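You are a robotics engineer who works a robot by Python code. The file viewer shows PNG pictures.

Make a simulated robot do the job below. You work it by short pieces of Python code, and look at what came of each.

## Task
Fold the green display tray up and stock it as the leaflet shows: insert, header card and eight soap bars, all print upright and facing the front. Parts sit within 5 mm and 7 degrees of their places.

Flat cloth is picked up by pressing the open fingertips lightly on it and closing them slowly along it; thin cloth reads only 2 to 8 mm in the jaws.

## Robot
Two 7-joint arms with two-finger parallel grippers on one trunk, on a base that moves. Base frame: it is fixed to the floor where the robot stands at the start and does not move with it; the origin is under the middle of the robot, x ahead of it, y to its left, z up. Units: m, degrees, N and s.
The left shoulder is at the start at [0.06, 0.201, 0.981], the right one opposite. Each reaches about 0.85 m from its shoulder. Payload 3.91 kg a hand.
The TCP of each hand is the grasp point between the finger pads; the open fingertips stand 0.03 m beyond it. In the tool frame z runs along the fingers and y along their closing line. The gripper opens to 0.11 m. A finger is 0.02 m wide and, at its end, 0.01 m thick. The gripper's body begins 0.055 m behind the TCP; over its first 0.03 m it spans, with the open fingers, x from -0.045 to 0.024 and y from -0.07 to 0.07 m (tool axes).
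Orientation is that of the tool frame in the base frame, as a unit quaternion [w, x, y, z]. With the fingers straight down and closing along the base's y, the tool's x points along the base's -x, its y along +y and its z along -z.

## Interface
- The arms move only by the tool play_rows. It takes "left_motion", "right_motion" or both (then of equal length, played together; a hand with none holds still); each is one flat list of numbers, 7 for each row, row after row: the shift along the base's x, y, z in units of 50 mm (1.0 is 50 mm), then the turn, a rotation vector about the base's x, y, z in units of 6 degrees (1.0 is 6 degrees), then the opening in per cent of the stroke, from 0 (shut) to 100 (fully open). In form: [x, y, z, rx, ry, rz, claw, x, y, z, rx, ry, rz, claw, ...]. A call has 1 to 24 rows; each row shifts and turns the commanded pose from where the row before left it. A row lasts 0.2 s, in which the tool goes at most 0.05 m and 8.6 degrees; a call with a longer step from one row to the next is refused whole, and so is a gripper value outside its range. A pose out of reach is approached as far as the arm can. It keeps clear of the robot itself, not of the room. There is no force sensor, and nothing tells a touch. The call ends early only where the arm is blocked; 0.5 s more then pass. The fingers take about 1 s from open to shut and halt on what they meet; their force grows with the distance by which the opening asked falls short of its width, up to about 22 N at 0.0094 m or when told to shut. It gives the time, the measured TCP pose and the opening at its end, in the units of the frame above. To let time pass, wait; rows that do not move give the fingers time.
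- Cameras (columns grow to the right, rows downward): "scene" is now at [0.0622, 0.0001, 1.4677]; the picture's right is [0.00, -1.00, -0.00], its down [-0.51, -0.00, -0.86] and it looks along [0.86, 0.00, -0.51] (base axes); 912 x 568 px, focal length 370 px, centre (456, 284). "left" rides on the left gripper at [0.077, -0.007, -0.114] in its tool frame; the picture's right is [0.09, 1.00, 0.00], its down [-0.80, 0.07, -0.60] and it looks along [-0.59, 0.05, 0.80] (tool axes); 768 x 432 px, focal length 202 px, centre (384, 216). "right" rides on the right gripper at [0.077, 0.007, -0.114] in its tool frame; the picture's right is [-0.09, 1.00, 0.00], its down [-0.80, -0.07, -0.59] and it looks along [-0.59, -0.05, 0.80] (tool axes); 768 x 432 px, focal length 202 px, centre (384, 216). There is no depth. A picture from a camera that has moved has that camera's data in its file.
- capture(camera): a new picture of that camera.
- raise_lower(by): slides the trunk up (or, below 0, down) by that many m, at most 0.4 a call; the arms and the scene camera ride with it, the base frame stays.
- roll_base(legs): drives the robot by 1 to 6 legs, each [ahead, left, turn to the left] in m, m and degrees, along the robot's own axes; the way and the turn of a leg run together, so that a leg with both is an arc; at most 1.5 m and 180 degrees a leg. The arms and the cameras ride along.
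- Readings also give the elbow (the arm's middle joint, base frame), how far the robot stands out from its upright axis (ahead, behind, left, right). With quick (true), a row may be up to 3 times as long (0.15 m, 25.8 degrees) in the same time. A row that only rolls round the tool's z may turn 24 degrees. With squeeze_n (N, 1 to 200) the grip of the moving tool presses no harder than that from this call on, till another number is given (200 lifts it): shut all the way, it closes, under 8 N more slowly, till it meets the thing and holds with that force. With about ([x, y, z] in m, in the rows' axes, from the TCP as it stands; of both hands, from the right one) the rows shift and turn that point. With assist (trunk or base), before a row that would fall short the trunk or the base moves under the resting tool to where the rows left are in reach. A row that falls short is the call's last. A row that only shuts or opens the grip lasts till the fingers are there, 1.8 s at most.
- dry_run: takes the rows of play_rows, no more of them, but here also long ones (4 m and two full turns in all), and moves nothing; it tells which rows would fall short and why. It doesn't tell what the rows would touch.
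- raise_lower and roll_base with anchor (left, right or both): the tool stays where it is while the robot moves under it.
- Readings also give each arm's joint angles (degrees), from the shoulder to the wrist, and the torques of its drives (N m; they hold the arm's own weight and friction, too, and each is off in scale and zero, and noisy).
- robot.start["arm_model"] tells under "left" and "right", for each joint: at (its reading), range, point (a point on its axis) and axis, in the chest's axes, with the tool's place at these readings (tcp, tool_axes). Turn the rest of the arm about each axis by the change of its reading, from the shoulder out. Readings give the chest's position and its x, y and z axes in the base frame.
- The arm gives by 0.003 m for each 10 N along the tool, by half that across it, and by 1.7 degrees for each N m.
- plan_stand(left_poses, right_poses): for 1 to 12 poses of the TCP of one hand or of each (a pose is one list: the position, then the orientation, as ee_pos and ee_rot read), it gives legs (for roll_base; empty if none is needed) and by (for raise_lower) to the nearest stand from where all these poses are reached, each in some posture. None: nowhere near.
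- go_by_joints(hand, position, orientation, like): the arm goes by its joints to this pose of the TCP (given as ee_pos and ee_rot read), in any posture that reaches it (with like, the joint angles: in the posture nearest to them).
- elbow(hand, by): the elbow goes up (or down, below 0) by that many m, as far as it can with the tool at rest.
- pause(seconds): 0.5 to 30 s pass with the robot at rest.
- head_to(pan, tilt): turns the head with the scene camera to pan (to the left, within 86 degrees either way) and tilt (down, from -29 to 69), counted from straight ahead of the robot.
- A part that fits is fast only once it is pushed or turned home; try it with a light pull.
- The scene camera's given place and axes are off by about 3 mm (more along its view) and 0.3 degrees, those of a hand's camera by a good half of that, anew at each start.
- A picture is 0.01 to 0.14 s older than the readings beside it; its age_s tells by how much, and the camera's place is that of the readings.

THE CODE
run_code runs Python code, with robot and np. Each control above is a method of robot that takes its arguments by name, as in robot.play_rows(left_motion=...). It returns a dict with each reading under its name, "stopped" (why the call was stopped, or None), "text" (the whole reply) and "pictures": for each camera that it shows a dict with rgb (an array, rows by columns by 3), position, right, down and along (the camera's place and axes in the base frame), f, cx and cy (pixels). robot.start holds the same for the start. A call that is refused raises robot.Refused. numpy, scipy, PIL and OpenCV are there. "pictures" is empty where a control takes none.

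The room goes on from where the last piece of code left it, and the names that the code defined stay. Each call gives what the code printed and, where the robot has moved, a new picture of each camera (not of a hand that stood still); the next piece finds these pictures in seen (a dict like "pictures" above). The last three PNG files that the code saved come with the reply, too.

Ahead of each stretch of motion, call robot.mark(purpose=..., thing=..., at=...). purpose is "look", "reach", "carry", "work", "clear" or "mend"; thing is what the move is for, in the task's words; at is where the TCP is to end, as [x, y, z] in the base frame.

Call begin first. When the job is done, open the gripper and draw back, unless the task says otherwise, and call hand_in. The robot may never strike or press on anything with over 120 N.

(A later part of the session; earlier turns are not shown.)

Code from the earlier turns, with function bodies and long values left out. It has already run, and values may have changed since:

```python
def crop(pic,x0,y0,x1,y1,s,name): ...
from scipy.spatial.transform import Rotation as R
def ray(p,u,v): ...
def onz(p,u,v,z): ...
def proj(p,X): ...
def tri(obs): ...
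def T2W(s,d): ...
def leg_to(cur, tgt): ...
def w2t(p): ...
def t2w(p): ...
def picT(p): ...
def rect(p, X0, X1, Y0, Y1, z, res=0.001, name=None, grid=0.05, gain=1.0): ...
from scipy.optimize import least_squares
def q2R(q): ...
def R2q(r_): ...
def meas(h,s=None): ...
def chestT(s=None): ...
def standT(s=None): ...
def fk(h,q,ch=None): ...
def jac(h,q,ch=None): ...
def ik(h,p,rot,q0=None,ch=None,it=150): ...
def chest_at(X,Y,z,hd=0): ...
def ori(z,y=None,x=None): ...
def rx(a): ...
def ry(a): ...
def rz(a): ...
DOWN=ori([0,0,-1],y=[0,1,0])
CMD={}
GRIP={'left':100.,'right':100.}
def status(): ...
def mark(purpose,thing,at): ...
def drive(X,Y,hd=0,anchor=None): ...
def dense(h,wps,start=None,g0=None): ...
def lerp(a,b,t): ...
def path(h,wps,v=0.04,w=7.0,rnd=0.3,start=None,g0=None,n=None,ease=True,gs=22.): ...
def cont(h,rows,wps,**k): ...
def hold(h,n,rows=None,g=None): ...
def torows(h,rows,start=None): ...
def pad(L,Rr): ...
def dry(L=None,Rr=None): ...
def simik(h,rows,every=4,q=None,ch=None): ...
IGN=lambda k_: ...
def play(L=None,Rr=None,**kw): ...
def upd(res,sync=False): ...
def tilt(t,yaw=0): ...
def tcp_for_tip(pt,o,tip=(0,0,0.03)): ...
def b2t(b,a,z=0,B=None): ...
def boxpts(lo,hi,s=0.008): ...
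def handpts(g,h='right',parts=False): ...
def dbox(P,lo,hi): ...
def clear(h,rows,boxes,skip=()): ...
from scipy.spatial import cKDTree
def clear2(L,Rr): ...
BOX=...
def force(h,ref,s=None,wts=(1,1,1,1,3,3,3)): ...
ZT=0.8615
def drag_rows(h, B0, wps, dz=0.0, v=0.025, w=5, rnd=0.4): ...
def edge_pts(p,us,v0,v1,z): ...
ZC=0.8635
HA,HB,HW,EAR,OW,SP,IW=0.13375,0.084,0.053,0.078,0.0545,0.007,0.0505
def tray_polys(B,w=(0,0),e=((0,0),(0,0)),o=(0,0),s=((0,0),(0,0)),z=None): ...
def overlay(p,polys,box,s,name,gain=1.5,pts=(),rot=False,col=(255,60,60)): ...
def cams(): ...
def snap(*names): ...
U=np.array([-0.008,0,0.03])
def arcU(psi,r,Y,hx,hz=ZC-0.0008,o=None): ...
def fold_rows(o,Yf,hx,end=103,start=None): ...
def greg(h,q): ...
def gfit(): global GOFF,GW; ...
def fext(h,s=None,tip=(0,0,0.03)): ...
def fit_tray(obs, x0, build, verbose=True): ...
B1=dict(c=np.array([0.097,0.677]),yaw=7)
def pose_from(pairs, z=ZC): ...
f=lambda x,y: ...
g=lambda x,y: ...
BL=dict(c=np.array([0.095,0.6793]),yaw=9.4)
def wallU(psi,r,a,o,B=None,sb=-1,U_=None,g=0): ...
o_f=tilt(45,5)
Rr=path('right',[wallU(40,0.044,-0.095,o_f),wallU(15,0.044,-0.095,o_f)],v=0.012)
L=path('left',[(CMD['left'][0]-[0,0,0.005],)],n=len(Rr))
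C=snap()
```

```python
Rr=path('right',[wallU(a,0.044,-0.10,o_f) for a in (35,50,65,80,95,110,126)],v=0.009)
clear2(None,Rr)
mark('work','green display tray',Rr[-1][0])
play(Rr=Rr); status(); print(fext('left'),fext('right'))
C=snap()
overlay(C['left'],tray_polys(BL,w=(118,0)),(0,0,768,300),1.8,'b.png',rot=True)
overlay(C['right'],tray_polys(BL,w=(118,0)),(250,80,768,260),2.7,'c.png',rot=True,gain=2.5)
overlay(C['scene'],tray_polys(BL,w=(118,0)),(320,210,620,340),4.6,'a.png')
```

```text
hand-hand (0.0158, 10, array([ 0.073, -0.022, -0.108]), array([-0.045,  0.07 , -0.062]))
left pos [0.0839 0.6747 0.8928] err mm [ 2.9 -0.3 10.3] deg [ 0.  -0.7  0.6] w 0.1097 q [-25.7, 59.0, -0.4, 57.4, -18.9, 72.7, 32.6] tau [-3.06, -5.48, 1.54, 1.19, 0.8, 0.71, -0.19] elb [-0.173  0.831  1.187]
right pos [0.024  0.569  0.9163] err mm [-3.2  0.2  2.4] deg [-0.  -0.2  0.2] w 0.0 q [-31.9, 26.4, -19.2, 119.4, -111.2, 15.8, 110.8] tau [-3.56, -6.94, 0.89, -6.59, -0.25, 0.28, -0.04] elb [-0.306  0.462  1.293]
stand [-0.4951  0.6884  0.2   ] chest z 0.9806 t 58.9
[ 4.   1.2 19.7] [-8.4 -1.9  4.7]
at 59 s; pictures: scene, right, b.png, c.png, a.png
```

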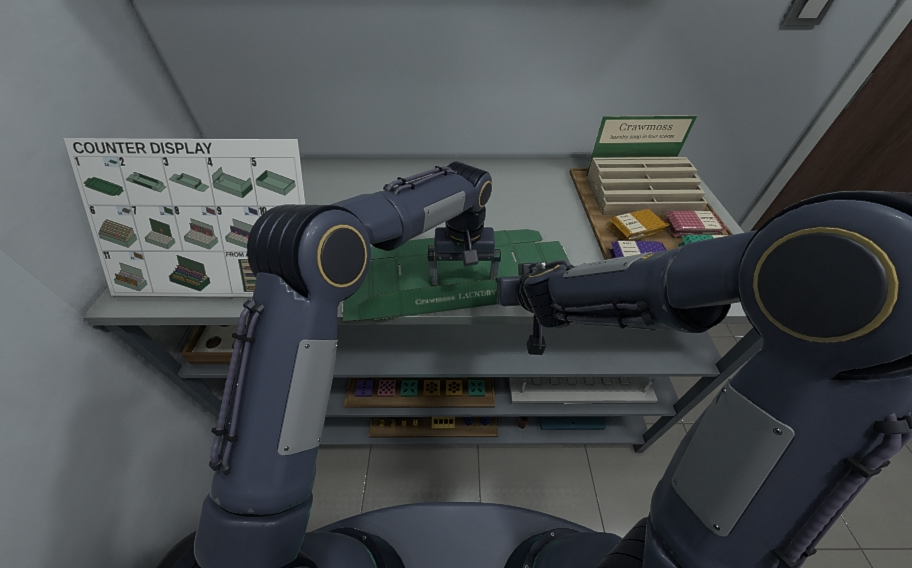

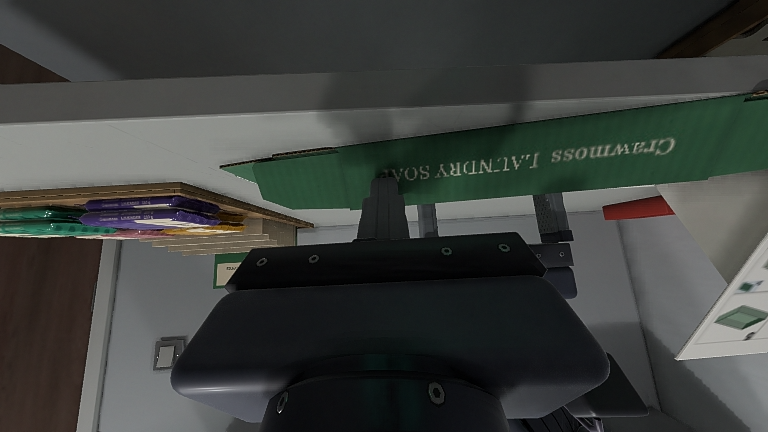

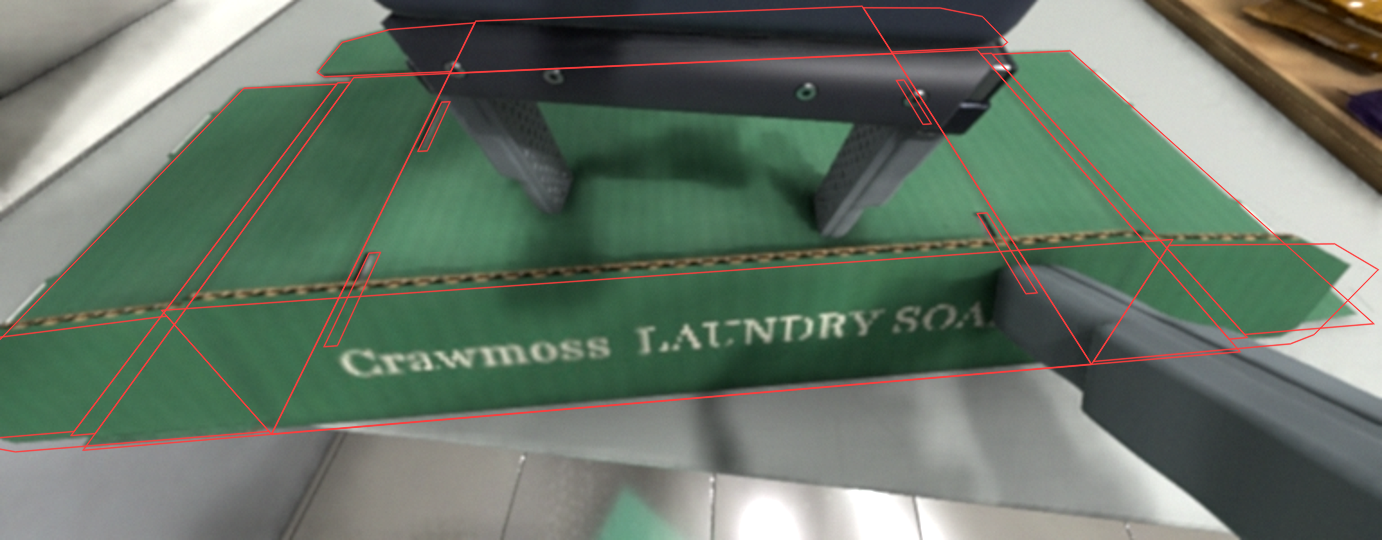

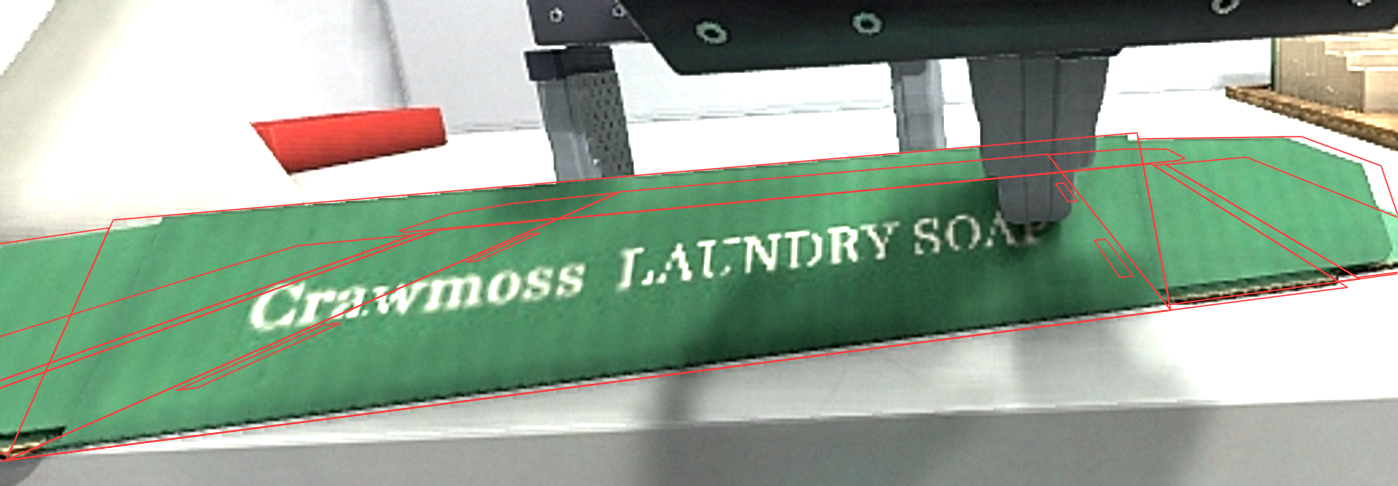

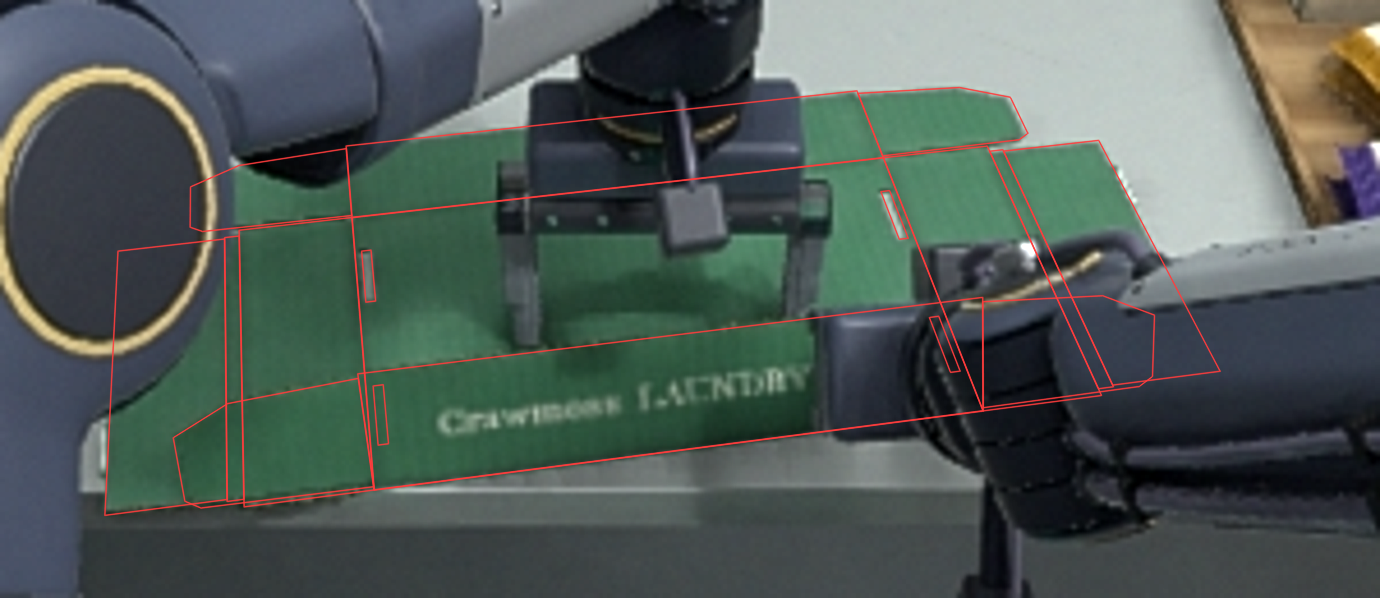

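```python
WAIT_R=tcp_for_tip([-0.10,0.50,0.985],tilt(40,5),U)
Rr=path('right',[wallU(105,0.046,-0.10,o_f),wallU(75,0.05,-0.10,o_f),(WAIT_R,tilt(40,5))],v=0.03)
mark('clear','green display tray',Rr[-1][0])
play(Rr=Rr); status(); print(fext('left'),fext('right'))
C=snap()
overlay(C['left'],tray_polys(BL,w=(88,0)),(0,0,768,300),1.8,'b.png',rot=True)
overlay(C['scene'],tray_polys(BL,w=(88,0)),(320,210,620,340),4.6,'a.png')
```

```text
left pos [0.0839 0.6747 0.8928] err mm [ 2.9 -0.3 10.3] deg [-0.1 -0.7  0.5] w 0.1097 q [-25.6, 59.0, -0.4, 57.4, -18.9, 72.7, 32.6] tau [-3.46, -5.34, 1.62, 0.9, 0.81, 0.55, -0.15] elb [-0.173  0.831  1.187]
right pos [-0.1258  0.4984  1.0018] err mm [-0.5  0.7 -1. ] deg [-0.  -0.2  0.1] w 0.0 q [-43.1, -15.4, -20.3, 135.0, -56.9, 38.1, 49.4] tau [-1.54, 2.05, 2.39, -6.51, -0.32, -0.4, 0.0] elb [-0.498  0.32   1.266]
stand [-0.4951  0.6884  0.2   ] chest z 0.9805 t 61.5
[ 3.5  1.8 19.8] [-1.5 -0.6  1.2]
at 62 s; pictures: scene, right, b.png, a.png
```

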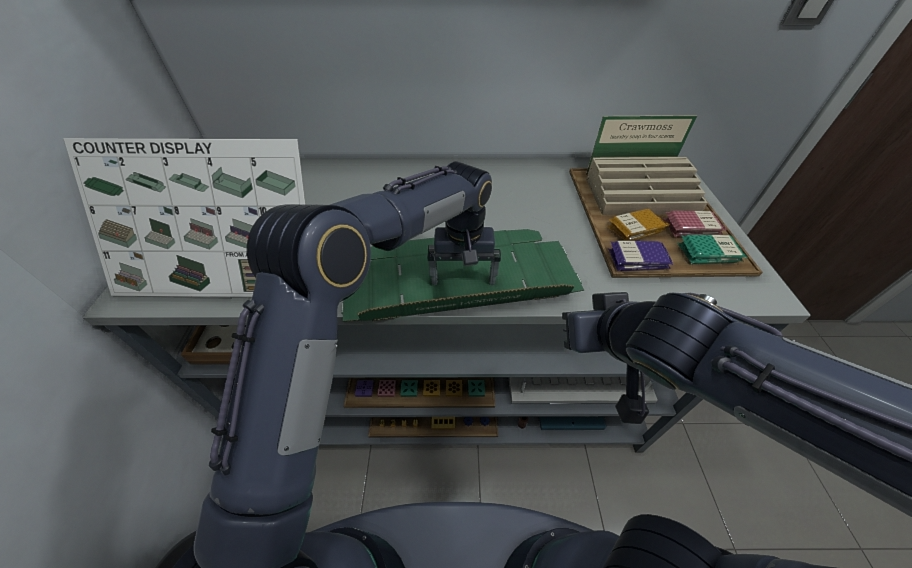

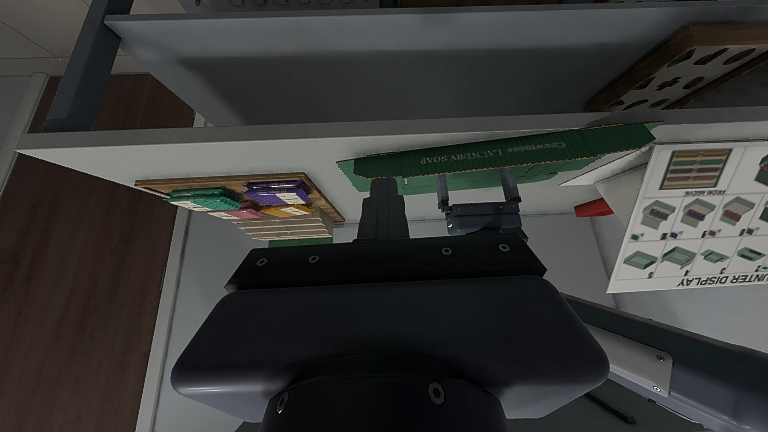

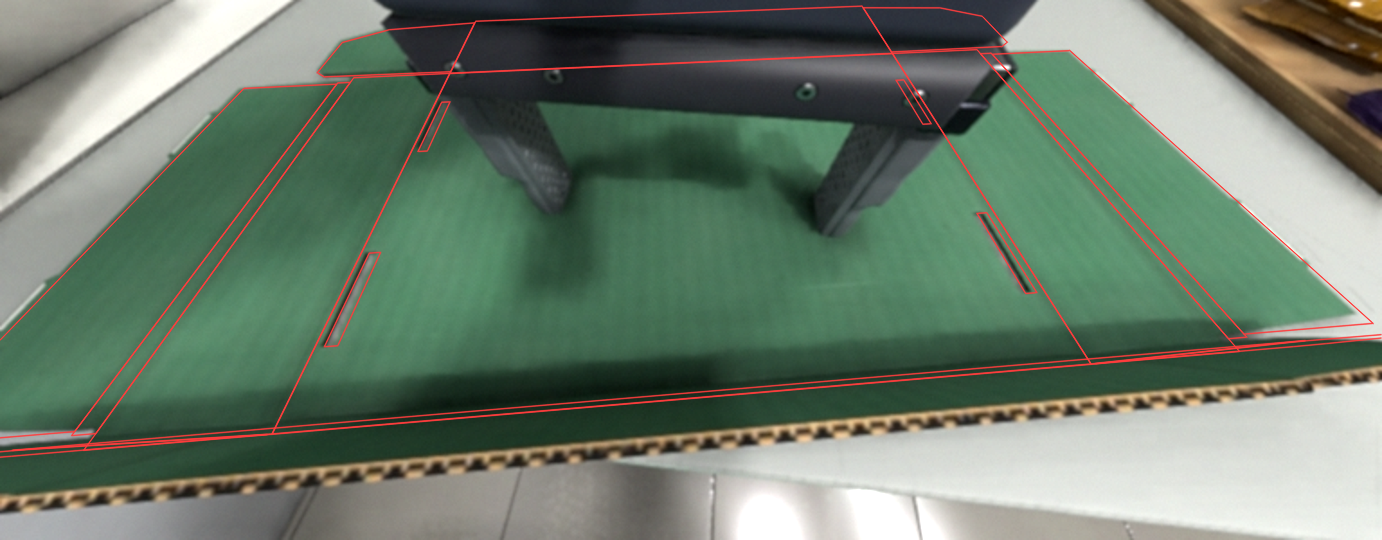

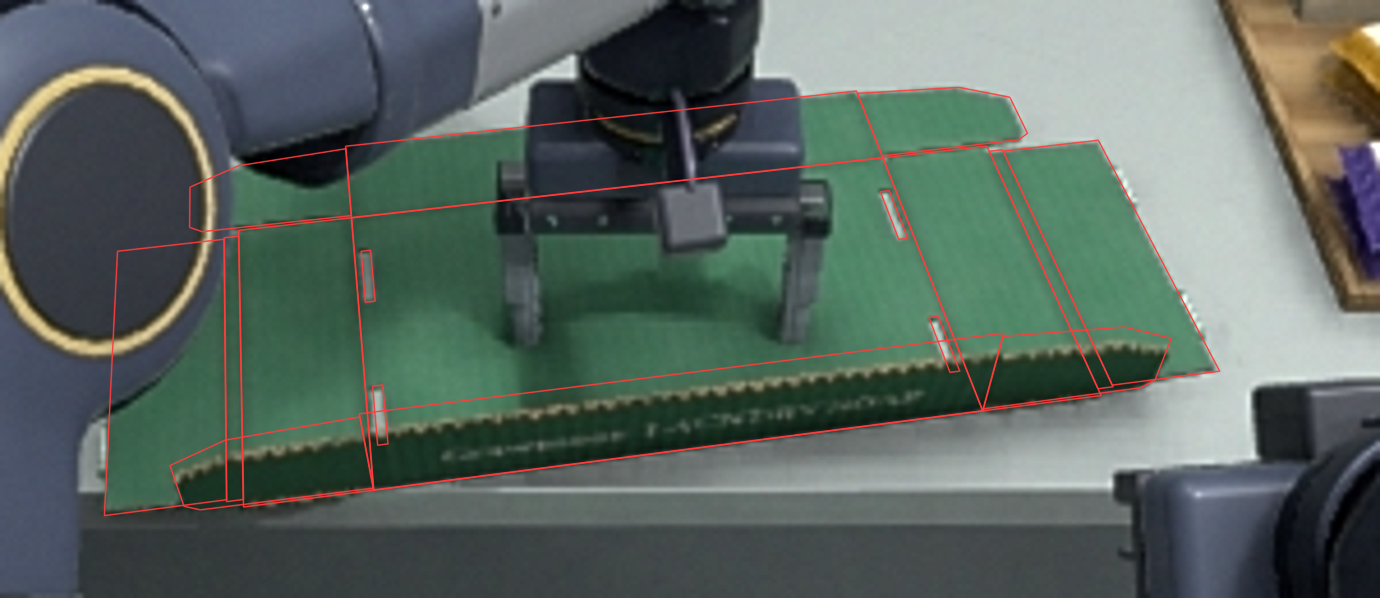

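```python
def wall_angle(p,u,v,sb=-1,B=None,Lw=HW):
    B=B or BL; o,d=ray(p,u,v); Rm=rz(-B['yaw']); o=Rm.apply(o-[*B['c'],ZC-0.0008]); d=Rm.apply(d)
    o2=np.array([sb*o[0]-HB,o[2]]); d2=np.array([sb*d[0],d[2]])
    a=d2@d2;b=2*o2@d2;c=o2@o2-Lw**2; disc=b*b-4*a*c
    if disc<0: return None
    return [round(float(np.degrees(np.arctan2(*(o2+t*d2)[::-1]))),1) for t in ((-b-np.sqrt(disc))/(2*a),(-b+np.sqrt(disc))/(2*a))]
print(wall_angle(C['left'],*f(700,443)),wall_angle(C['scene'],*g(660,396)))
o2=tilt(41,7)
Rr=path('right',[wallU(70,0.06,-0.108,o_f),wallU(78,0.046,-0.108,o_f)],v=0.03)
Rr=cont('right',Rr,[wallU(a,0.046,-0.108,o) for a,o in ((95,o_f),(112,o_f),(128,o2),(144,o2))],v=0.012)
clear2(None,Rr); dry(Rr=Rr)
mark('work','green display tray',Rr[-1][0])
play(Rr=Rr); status(); print(fext('left'),fext('right'))
C=snap()
overlay(C['left'],tray_polys(BL,w=(140,0)),(0,0,768,300),1.8,'b.png',rot=True)
```

```text
[79.0, -75.9] [78.4, -157.4]
hand-hand (0.0128, 12, array([ 0.035, -0.065, -0.095]), array([-0.045,  0.047, -0.055]))
dry 13 rows: every row is in reach
left pos [0.0837 0.6747 0.8928] err mm [ 2.7 -0.3 10.3] deg [ 0.  -0.8  0.5] w 0.1097 q [-25.7, 59.1, -0.4, 57.4, -18.9, 72.7, 32.6] tau [-3.24, -5.09, 1.69, 0.94, 0.89, 0.9, -0.13] elb [-0.173  0.831  1.187]
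right pos [0.0377 0.5623 0.9098] err mm [-3.3  0.4  2.7] deg [ 0.1 -0.5  0.2] w 0.0 q [-33.5, 28.6, -24.8, 114.8, -84.7, 9.0, 82.6] tau [-3.52, -6.03, 0.36, -5.93, -0.15, -0.22, -0.02] elb [-0.301  0.473  1.294]
stand [-0.4951  0.6884  0.2   ] chest z 0.9807 t 64.4
[ 4.8  1.3 19.7] [-9.1 -1.8  7.8]
at 65 s; pictures: scene, right, b.png
```

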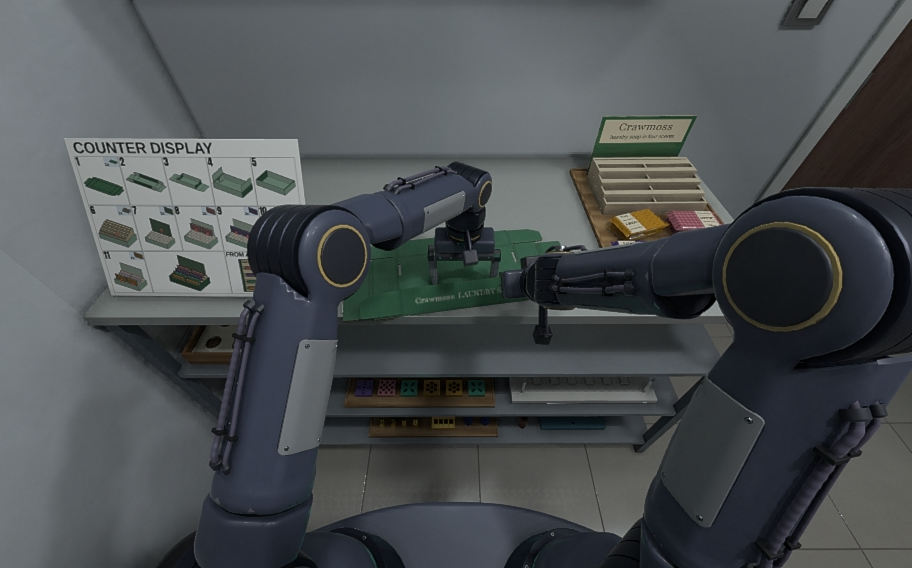

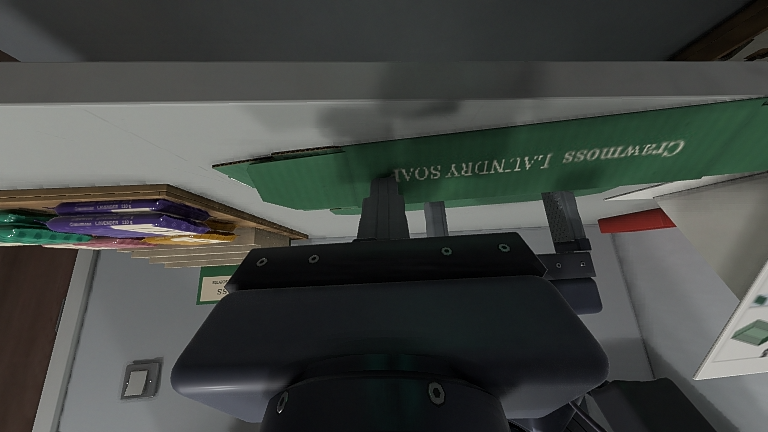

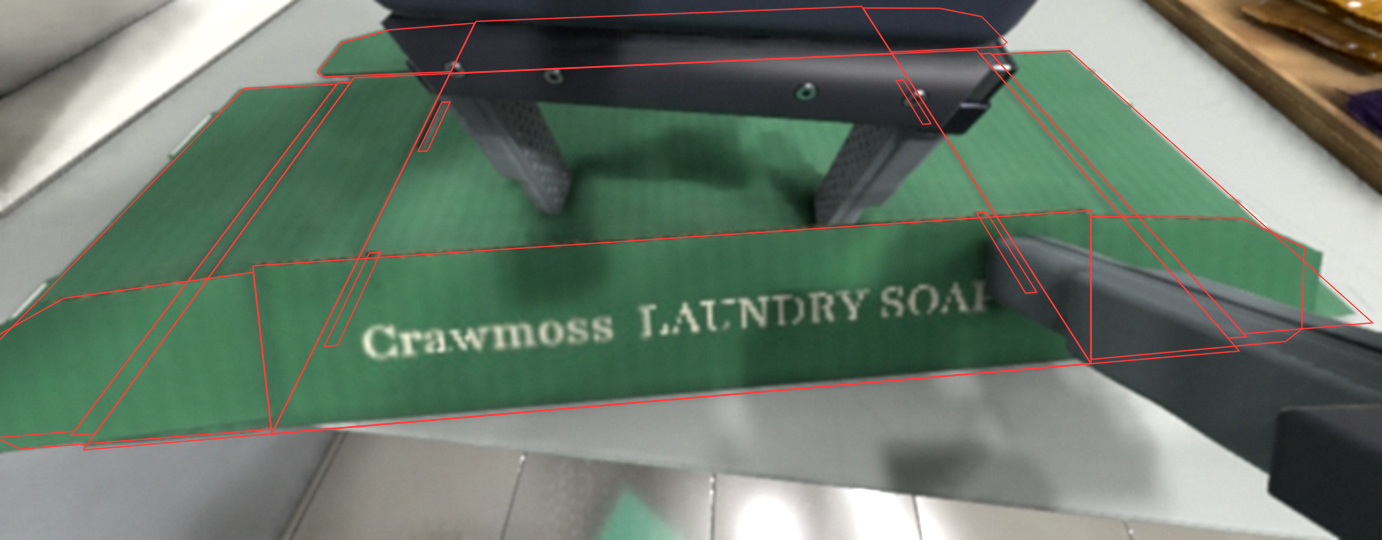

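```python
print(wall_angle(C['left'],*f(700,234)))
Rr=path('right',[wallU(120,0.047,-0.108,o2),wallU(98,0.049,-0.108,o2),wallU(75,0.055,-0.108,o2),(WAIT_R,tilt(40,5))],v=0.03)
mark('clear','green display tray',Rr[-1][0])
play(Rr=Rr)
C=snap()
overlay(C['left'],tray_polys(BL,w=(90,0)),(0,0,768,300),1.8,'b.png',rot=True)
```

```text
[144.9, 166.4]
at 67 s; pictures: scene, right, b.png
```

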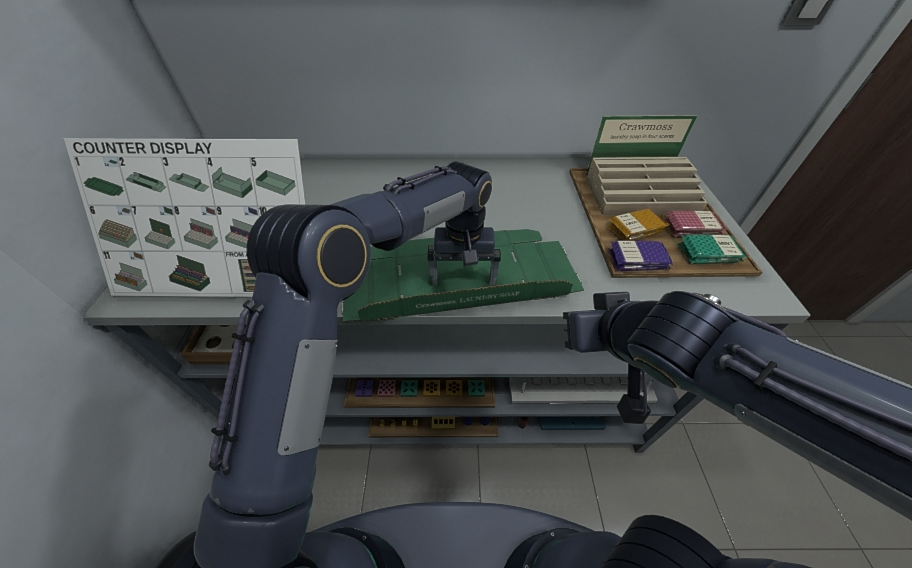

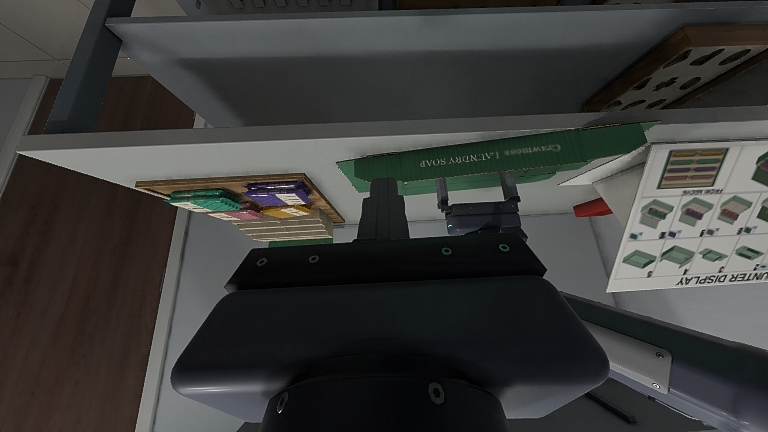

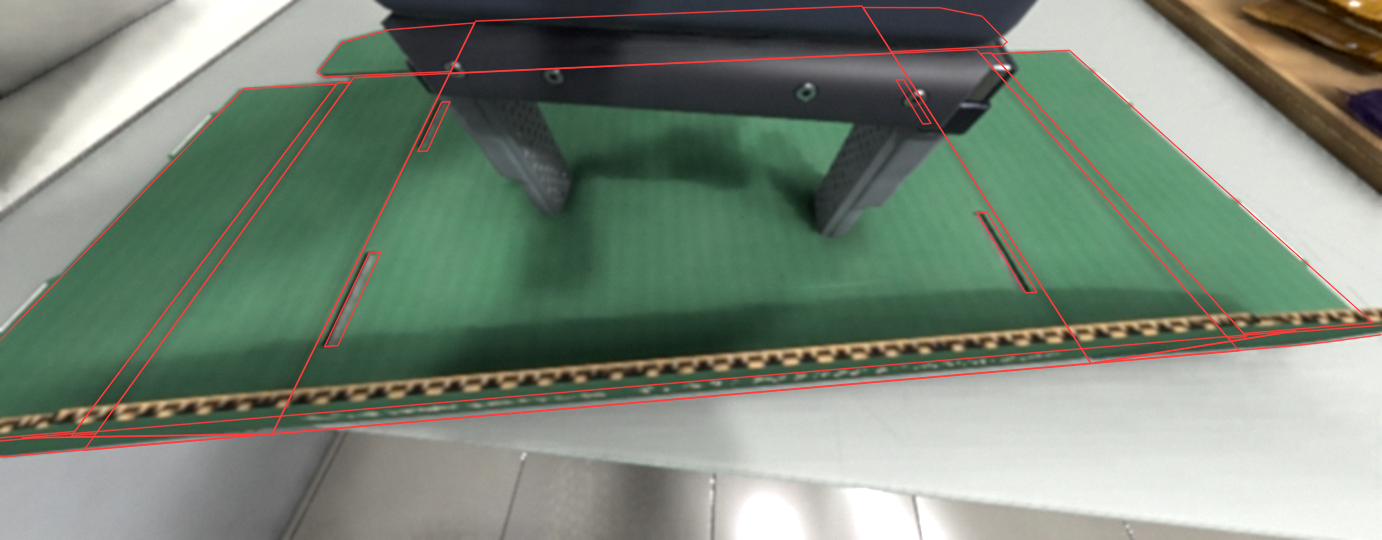

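```python
print(wall_angle(C['left'],*f(700,367)))
oP=rz(99.4)*DOWN
pP=b2t(-HB+0.002,0,0.002+0.022+0.03)
p0=meas('left')[0]
L=path('left',[([p0[0]-0.004,p0[1],0.925],lerp((0,CMD['left'][1],0),(0,oP,0),0.12)[1],75),([p0[0]-0.03,p0[1]-0.005,0.965],lerp((0,CMD['left'][1],0),(0,oP,0),0.55)[1],35),(pP+[0,0,0.05],oP,25),(pP,oP,25)],w=8)
def polypts(P,keys=None,s=0.005):
    out=[]
    for k,v in P.items():
        if k.startswith('slot') or (keys and not any(k.startswith(x) for x in keys)): continue
        for i in range(1,len(v)-1):
            a,b,c=v[0],v[i],v[i+1]; n=int(max(np.linalg.norm(b-a),np.linalg.norm(c-a))/s)+1
            uu,vv=np.meshgrid(np.linspace(0,1,n+1),np.linspace(0,1,n+1)); m=uu+vv<=1+1e-9
            out.append(a+uu[m][:,None]*(b-a)+vv[m][:,None]*(c-a))
    return np.vstack(out)
def clearpts(h,rows,PTS,skip=()):
    T=cKDTree(PTS); out={}
    for k in ('fing','body','wrist','cam'):
        if k in skip: continue
        d=[T.query(o.apply(handpts(g_,h,True)[k])+p)[0].min() for p,o,g_ in rows]
        out[k]=(round(min(d),4),int(np.argmin(d)))
        if k=='fing': print('fing',np.round(np.array(d)*1000).astype(int).tolist())
    print(out)
clearpts('left',L,polypts(tray_polys(BL,w=(93,0)),['w0'],0.003)); clear2(L,None); dry(L)
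mark('reach','green display tray',pP)
play(L); play(hold('left',1,g=0)); status(); print(fext('left'))
```

```text
[92.8, -105.7]
fing [49, 53, 43, 33, 26, 20, 18, 18, 19, 19, 19, 19, 22, 13, 13]
{'fing': (np.float64(0.0129), 14), 'body': (np.float64(0.0496), 0), 'wrist': (np.float64(0.1021), 0), 'cam': (np.float64(0.0878), 0)}
hand-hand (0.1051, 12, array([ 0.035,  0.065, -0.105]), array([-0.045,  0.07 , -0.055]))
dry 15 rows: every row is in reach
left pos [0.0136 0.6637 0.9158] err mm [-0.5 -2.2  0.3] deg [0.3 0.2 0. ] w 0.0024 q [-42.6, 50.9, -21.3, 73.5, -1.7, 67.4, 127.5] tau [-4.24, -14.37, 0.3, -5.46, 0.02, -0.02, -0.04] elb [-0.241  0.8    1.242]
right pos [-0.1261  0.4977  1.0032] err mm [-0.8 -0.1  0.4] deg [ 0.   0.1 -0. ] w 0.0 q [-37.4, -15.2, -15.6, 134.8, -54.1, 37.2, 47.0] tau [-1.15, 0.95, 2.07, -6.36, -0.36, -0.49, -0.02] elb [-0.504  0.327  1.267]
stand [-0.4951  0.6884  0.2   ] chest z 0.9822 t 71.3
[ 0.1 -0.3  0.2]
at 71 s; pictures: scene, left
```

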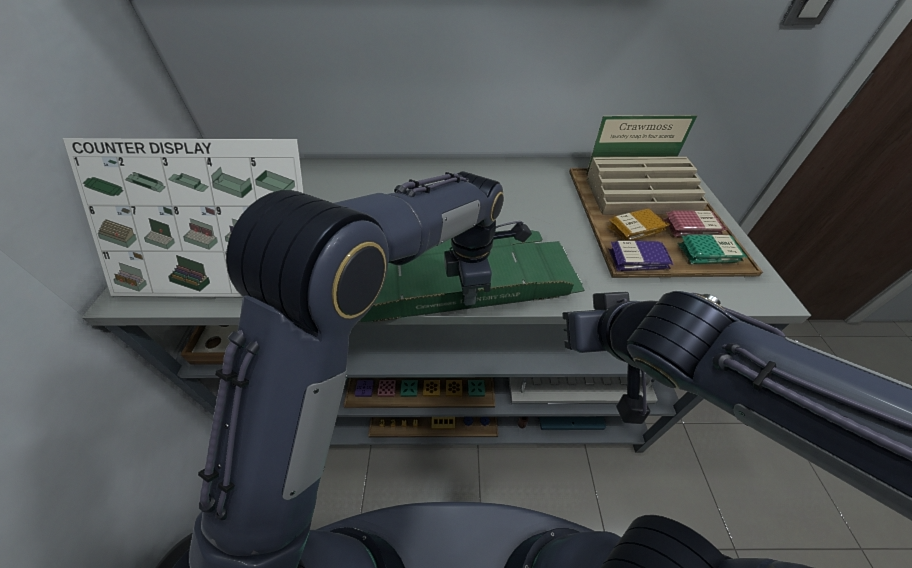

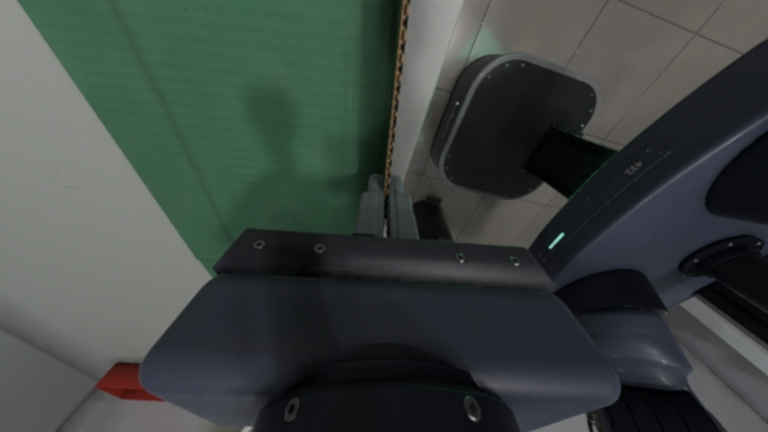

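```python
def swing(h,B0,B1,lift=0.035,tl=None,n=None,w=8.0,mid=None):
    p,o=CMD[h]; c0=np.array([*B0['c'],0]); c1=np.array([*B1['c'],0]); rel=rz(-B0['yaw']).apply(p-c0); ro=rz(-B0['yaw'])*o
    D=B1['yaw']-B0['yaw']; n=n or int(np.ceil(abs(D)/w))+3
    wt=np.ones(n); wt[0]=wt[-1]=0.1; wt[1]=wt[-2]=0.5; s=np.cumsum(wt)/wt.sum(); rows=[]
    for i,t in enumerate(s):
        yaw=B0['yaw']+D*t; c=c0+(c1-c0)*t
        if mid is not None: c=c+np.array([*mid,0])*np.sin(np.pi*t)
        up=lift*min(1,[0.4,0.8,1][min(i,2)],[0,0.35,0.75,1][min(n-1-i,3)])
        pp=c+rz(yaw).apply(rel)+[0,0,up]; oo=rz(yaw)*ro
        if tl is not None:
            k=np.clip((t-0.6)/0.4,0,1); piv=c+rz(yaw).apply(tl[1])+[0,0,up]; Rr_=R.from_rotvec(rz(yaw).apply(tl[0])*k*np.pi/180)
            pp=piv+Rr_.apply(pp-piv); oo=Rr_*oo
        rows.append((pp,oo,GRIP[h]))
    return rows
B1=dict(c=np.array([0.0825,0.68]),yaw=-180.2)
L=swing('left',BL,B1,0.04,tl=(np.array([0,7.,0]),np.array([-HB,0,ZC])),w=8.3)
print(len(L),L[-1][0],L[-1][1].as_matrix()[:,2]); simik('left',L); dry(L); clear2(L,None)
```

```text
26 [0.1582 0.6797 0.9149] [ 0.1219 -0.0004 -0.9925]
0 [0.0139 0.6671 0.9315] [-43.  50. -21.  72.  -2.  69. 126.] err 0.0 0.0 elb [-0.244  0.804  1.247]
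4 [0.016  0.7075 0.9555] [-37.  44. -16.  74.  -8.  72.  98.] err 0.0 0.0 elb [-0.247  0.844  1.259]
8 [0.0412 0.7448 0.9555] [-28.  44.  -9.  71. -13.  73.  63.] err 0.0 0.0 elb [-0.228  0.874  1.25 ]
12 [0.0822 0.7614 0.9555] [-21.  49.  -2.  60. -18.  78.  29.] err 0.0 0.0 elb [-0.197  0.885  1.223]
16 [0.1247 0.7511 0.9554] [-18.  58.   4.  44. -23.  86.  -5.] err 0.0 0.0 elb [-0.163  0.871  1.182]
20 [0.1526 0.718  0.9552] [-20.  66.   8.  30. -29.  90. -36.] err 0.0 0.0 elb [-0.144  0.84   1.147]
24 [0.1583 0.6808 0.9289] [-21.  69.  11.  32. -32.  83. -61.] err 0.0 0.0 elb [-0.141  0.83   1.137]
25 [0.1582 0.6797 0.9149] [-20.  69.  11.  34. -32.  81. -61.] err 0.0 0.0 elb [-0.139  0.831  1.134]
dry 26 rows: every row is in reach
hand-hand (0.1064, 1, array([ 0.035,  0.065, -0.115]), array([-0.045,  0.07 , -0.055]))
at 71 s; pictures: scene
```

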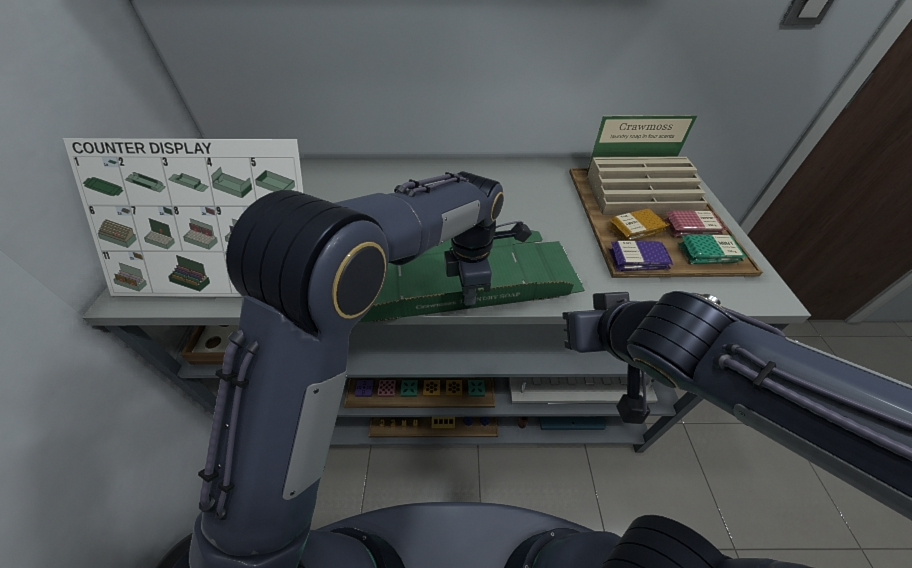

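```python
mark('carry','green display tray',L[-1][0])
play(L); status(); print(fext('left'))
BL=dict(B1)
C=snap()
overlay(C['scene'],tray_polys(BL,w=(97,0)),(320,210,620,350),4.6,'a.png')
overlay(C['right'],tray_polys(BL,w=(97,0)),(300,100,700,260),3.4,'c.png',rot=True,gain=2)
```

```text
left pos [0.1553 0.6789 0.9154] err mm [-2.8 -0.8  0.5] deg [-0.2  0.   0. ] w 0.0024 q [-20.8, 67.9, 9.8, 35.5, -30.4, 80.2, -60.7] tau [-4.67, -16.95, 1.22, -5.52, -0.27, -0.16, -0.11] elb [-0.14   0.829  1.138]
right pos [-0.1262  0.4977  1.0033] err mm [-0.9 -0.1  0.5] deg [ 0.   0.1 -0. ] w 0.0 q [-37.4, -15.3, -15.6, 134.8, -54.1, 37.2, 47.0] tau [-0.75, 1.01, 1.97, -6.27, -0.39, -0.55, 0.01] elb [-0.503  0.327  1.266]
stand [-0.4951  0.6884  0.2   ] chest z 0.9823 t 77.3
[-1.2 -0.9  3. ]
at 77 s; pictures: scene, left, a.png, c.png
```

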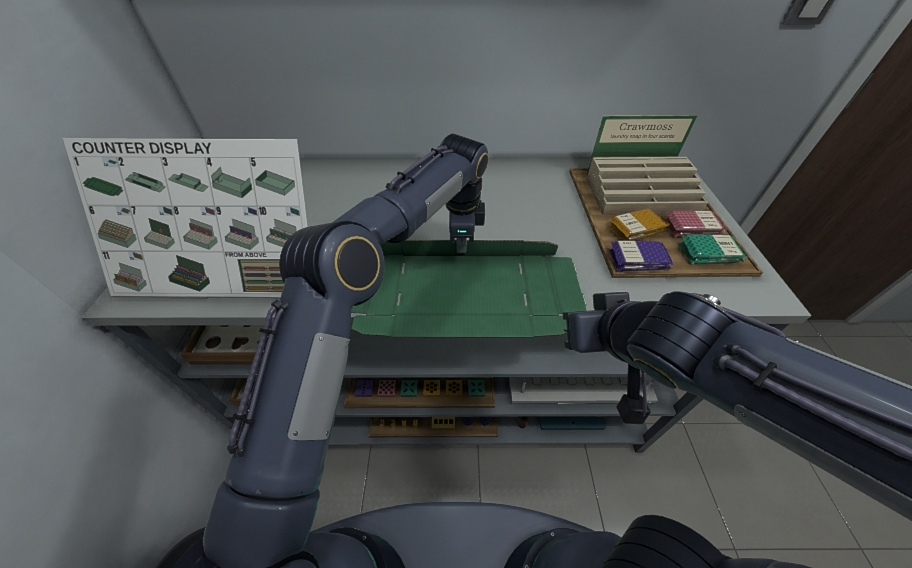

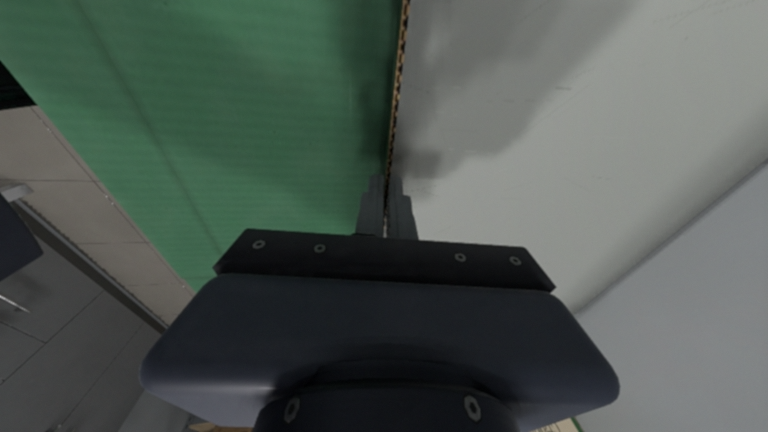

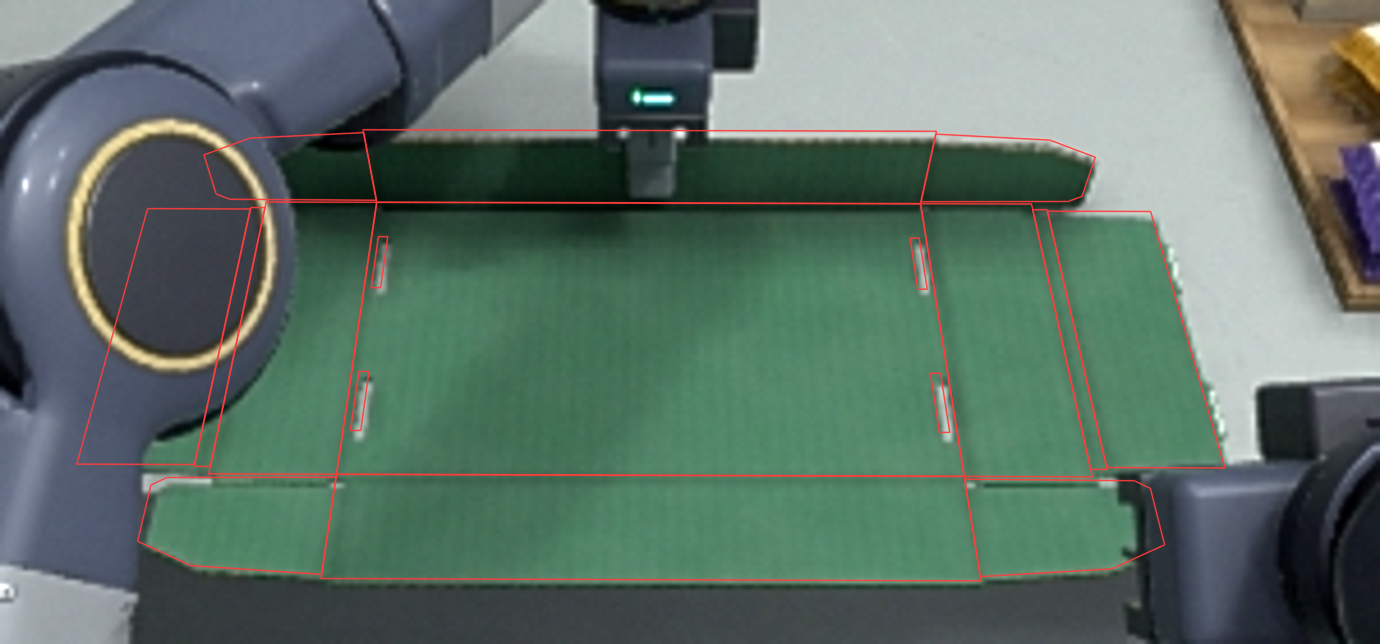

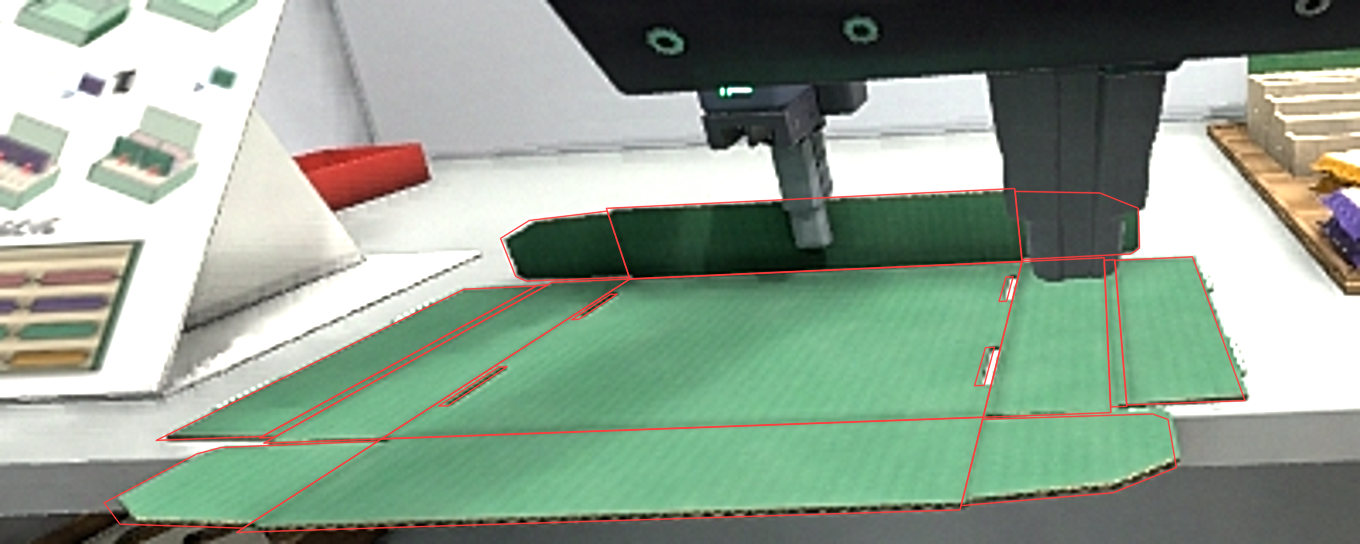

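```python
BL=dict(c=np.array([0.080,0.679]),yaw=-180.2)
oH=rz(-90.2)*DOWN; pH=np.array([0.086,0.679,ZC+0.03])
p0,o0=CMD['left']
L=hold('left',1,g=28); play_first=L
L2=path('left',[(p0+o0.apply([0,0,-0.05]),),(pH+[0.012,0,0.055],oH),(pH+[0,0,0.008],oH)],start=(p0,o0),g0=28,v=0.03,rnd=0.4)
L2=cont('left',L2,[(pH-[0,0,0.010],)],n=3)
clearpts('left',L2,polypts(tray_polys(BL,w=(93,0)),['w0'],0.003))
o_f=tilt(47,0); hx=BL['c'][0]-HB; Yf=0.655
p_in=tcp_for_tip([hx-0.034,Yf,0.830],o_f,U)
A=path('right',[(tcp_for_tip([-0.088,Yf-0.03,0.86],o_f,U),o_f,0),(p_in+[-0.022,0,-0.004],),(p_in,)],rnd=0.4,v=0.03)
BOX['flap']=((hx-HW,0.46,ZT),(hx,0.89,ZC))
B=path('right',[wallU(a,r_,0.024,o_f,sb=1) for a,r_ in ((-20,0.04),(0,0.042),(20,0.044),(40,0.045),(60,0.046),(80,0.046),(100,0.046),(120,0.046),(137.5,0.046))],v=0.010,start=A[-1][:2],g0=0)
clear('right',A,BOX); clear2(L2,A); clear2([L2[-1]],B); simik('right',A+B,5); dry(L2,A+B)
```

```text
fing [13, 14, 16, 37, 41, 42, 42, 41, 40]
{'fing': (np.float64(0.0126), 0), 'body': (np.float64(0.0227), 8), 'wrist': (np.float64(0.0922), 8), 'cam': (np.float64(0.1008), 8)}
{('table', 'fing'): (0.0316, 9), ('flap', 'fing'): (0.0093, 9)}
hand-hand (0.0938, 9, array([-0.045, -0.07 , -0.055]), array([-0.045, -0.023, -0.055]))
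hand-hand (0.0213, 15, array([-0.007, -0.07 , -0.055]), array([-0.01 ,  0.016, -0.01 ]))
0 [-0.1245  0.5077  0.9928] [-36. -12. -14. 136. -59.  34.  54.] err 0.0 0.0 elb [-0.492  0.336  1.278]
5 [-0.1168  0.6068  0.8929] [ -39.   23.   -3.  142. -113.   41.  135.] err 0.0 0.0 elb [-0.332  0.461  1.303]
10 [-0.0663  0.6551  0.8492] [ -38.   40.   -2.  131. -120.   44.  144.] err 0.0 0.0 elb [-0.261  0.528  1.271]
15 [-0.0713  0.6554  0.8952] [ -42.   31.   -3.  130. -107.   41.  131.] err 0.0 0.0 elb [-0.302  0.501  1.294]
20 [-0.0361  0.6553  0.9226] [-40.  29.  -4. 124. -99.  37. 118.] err 0.0 0.0 elb [-0.308  0.488  1.296]
25 [0.0024 0.6552 0.9084] [ -37.   34.   -6.  118. -102.   34.  118.] err 0.0 0.0 elb [-0.281  0.501  1.284]
dry 26 rows: every row is in reach
at 77 s; pictures: scene
```

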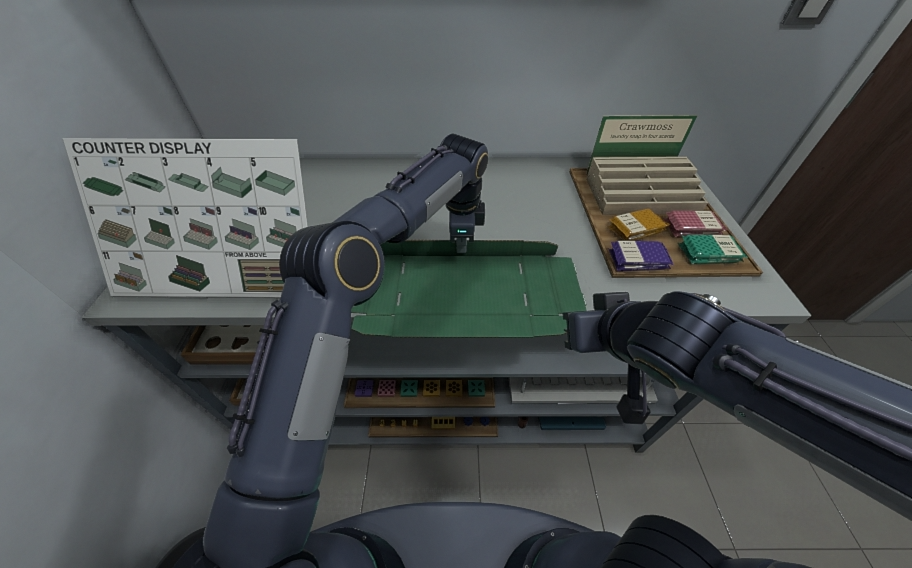

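```python
mark('reach','green display tray',pH)
play(play_first)
play(L2,A); status(); print(fext('left'),fext('right'))
C=snap()
overlay(C['scene'],tray_polys(BL,w=(93,0)),(320,210,620,350),4.6,'a.png')
overlay(C['left'],tray_polys(BL,w=(93,0)),(0,0,768,300),1.8,'b.png',rot=True)
```

```text
left pos [0.0859 0.6793 0.8921] err mm [-0.1  0.3  8.6] deg [-0.4 -0.2  0.1] w 0.0302 q [-19.3, 60.0, 12.5, 56.3, -29.5, 75.8, -53.6] tau [-2.22, -6.6, 0.57, -1.29, -0.02, -0.75, -0.04] elb [-0.156  0.859  1.175]
right pos [-0.0647  0.6549  0.8443] err mm [ 0.7 -0.1 -0.3] deg [-0.2 -0.   0.1] w 0.0 q [-37.6, 41.4, -2.1, 130.4, -120.3, 44.8, 145.1] tau [-3.53, -9.95, 1.21, -2.53, -0.43, 0.71, 0.06] elb [-0.256  0.531  1.268]
stand [-0.4951  0.6884  0.3   ] chest z 0.9815 t 81.1
[-2.9  1.8 19.9] [ 0.8 -0.1 -1.1]
at 81 s; pictures: scene, right, left, a.png, b.png
```

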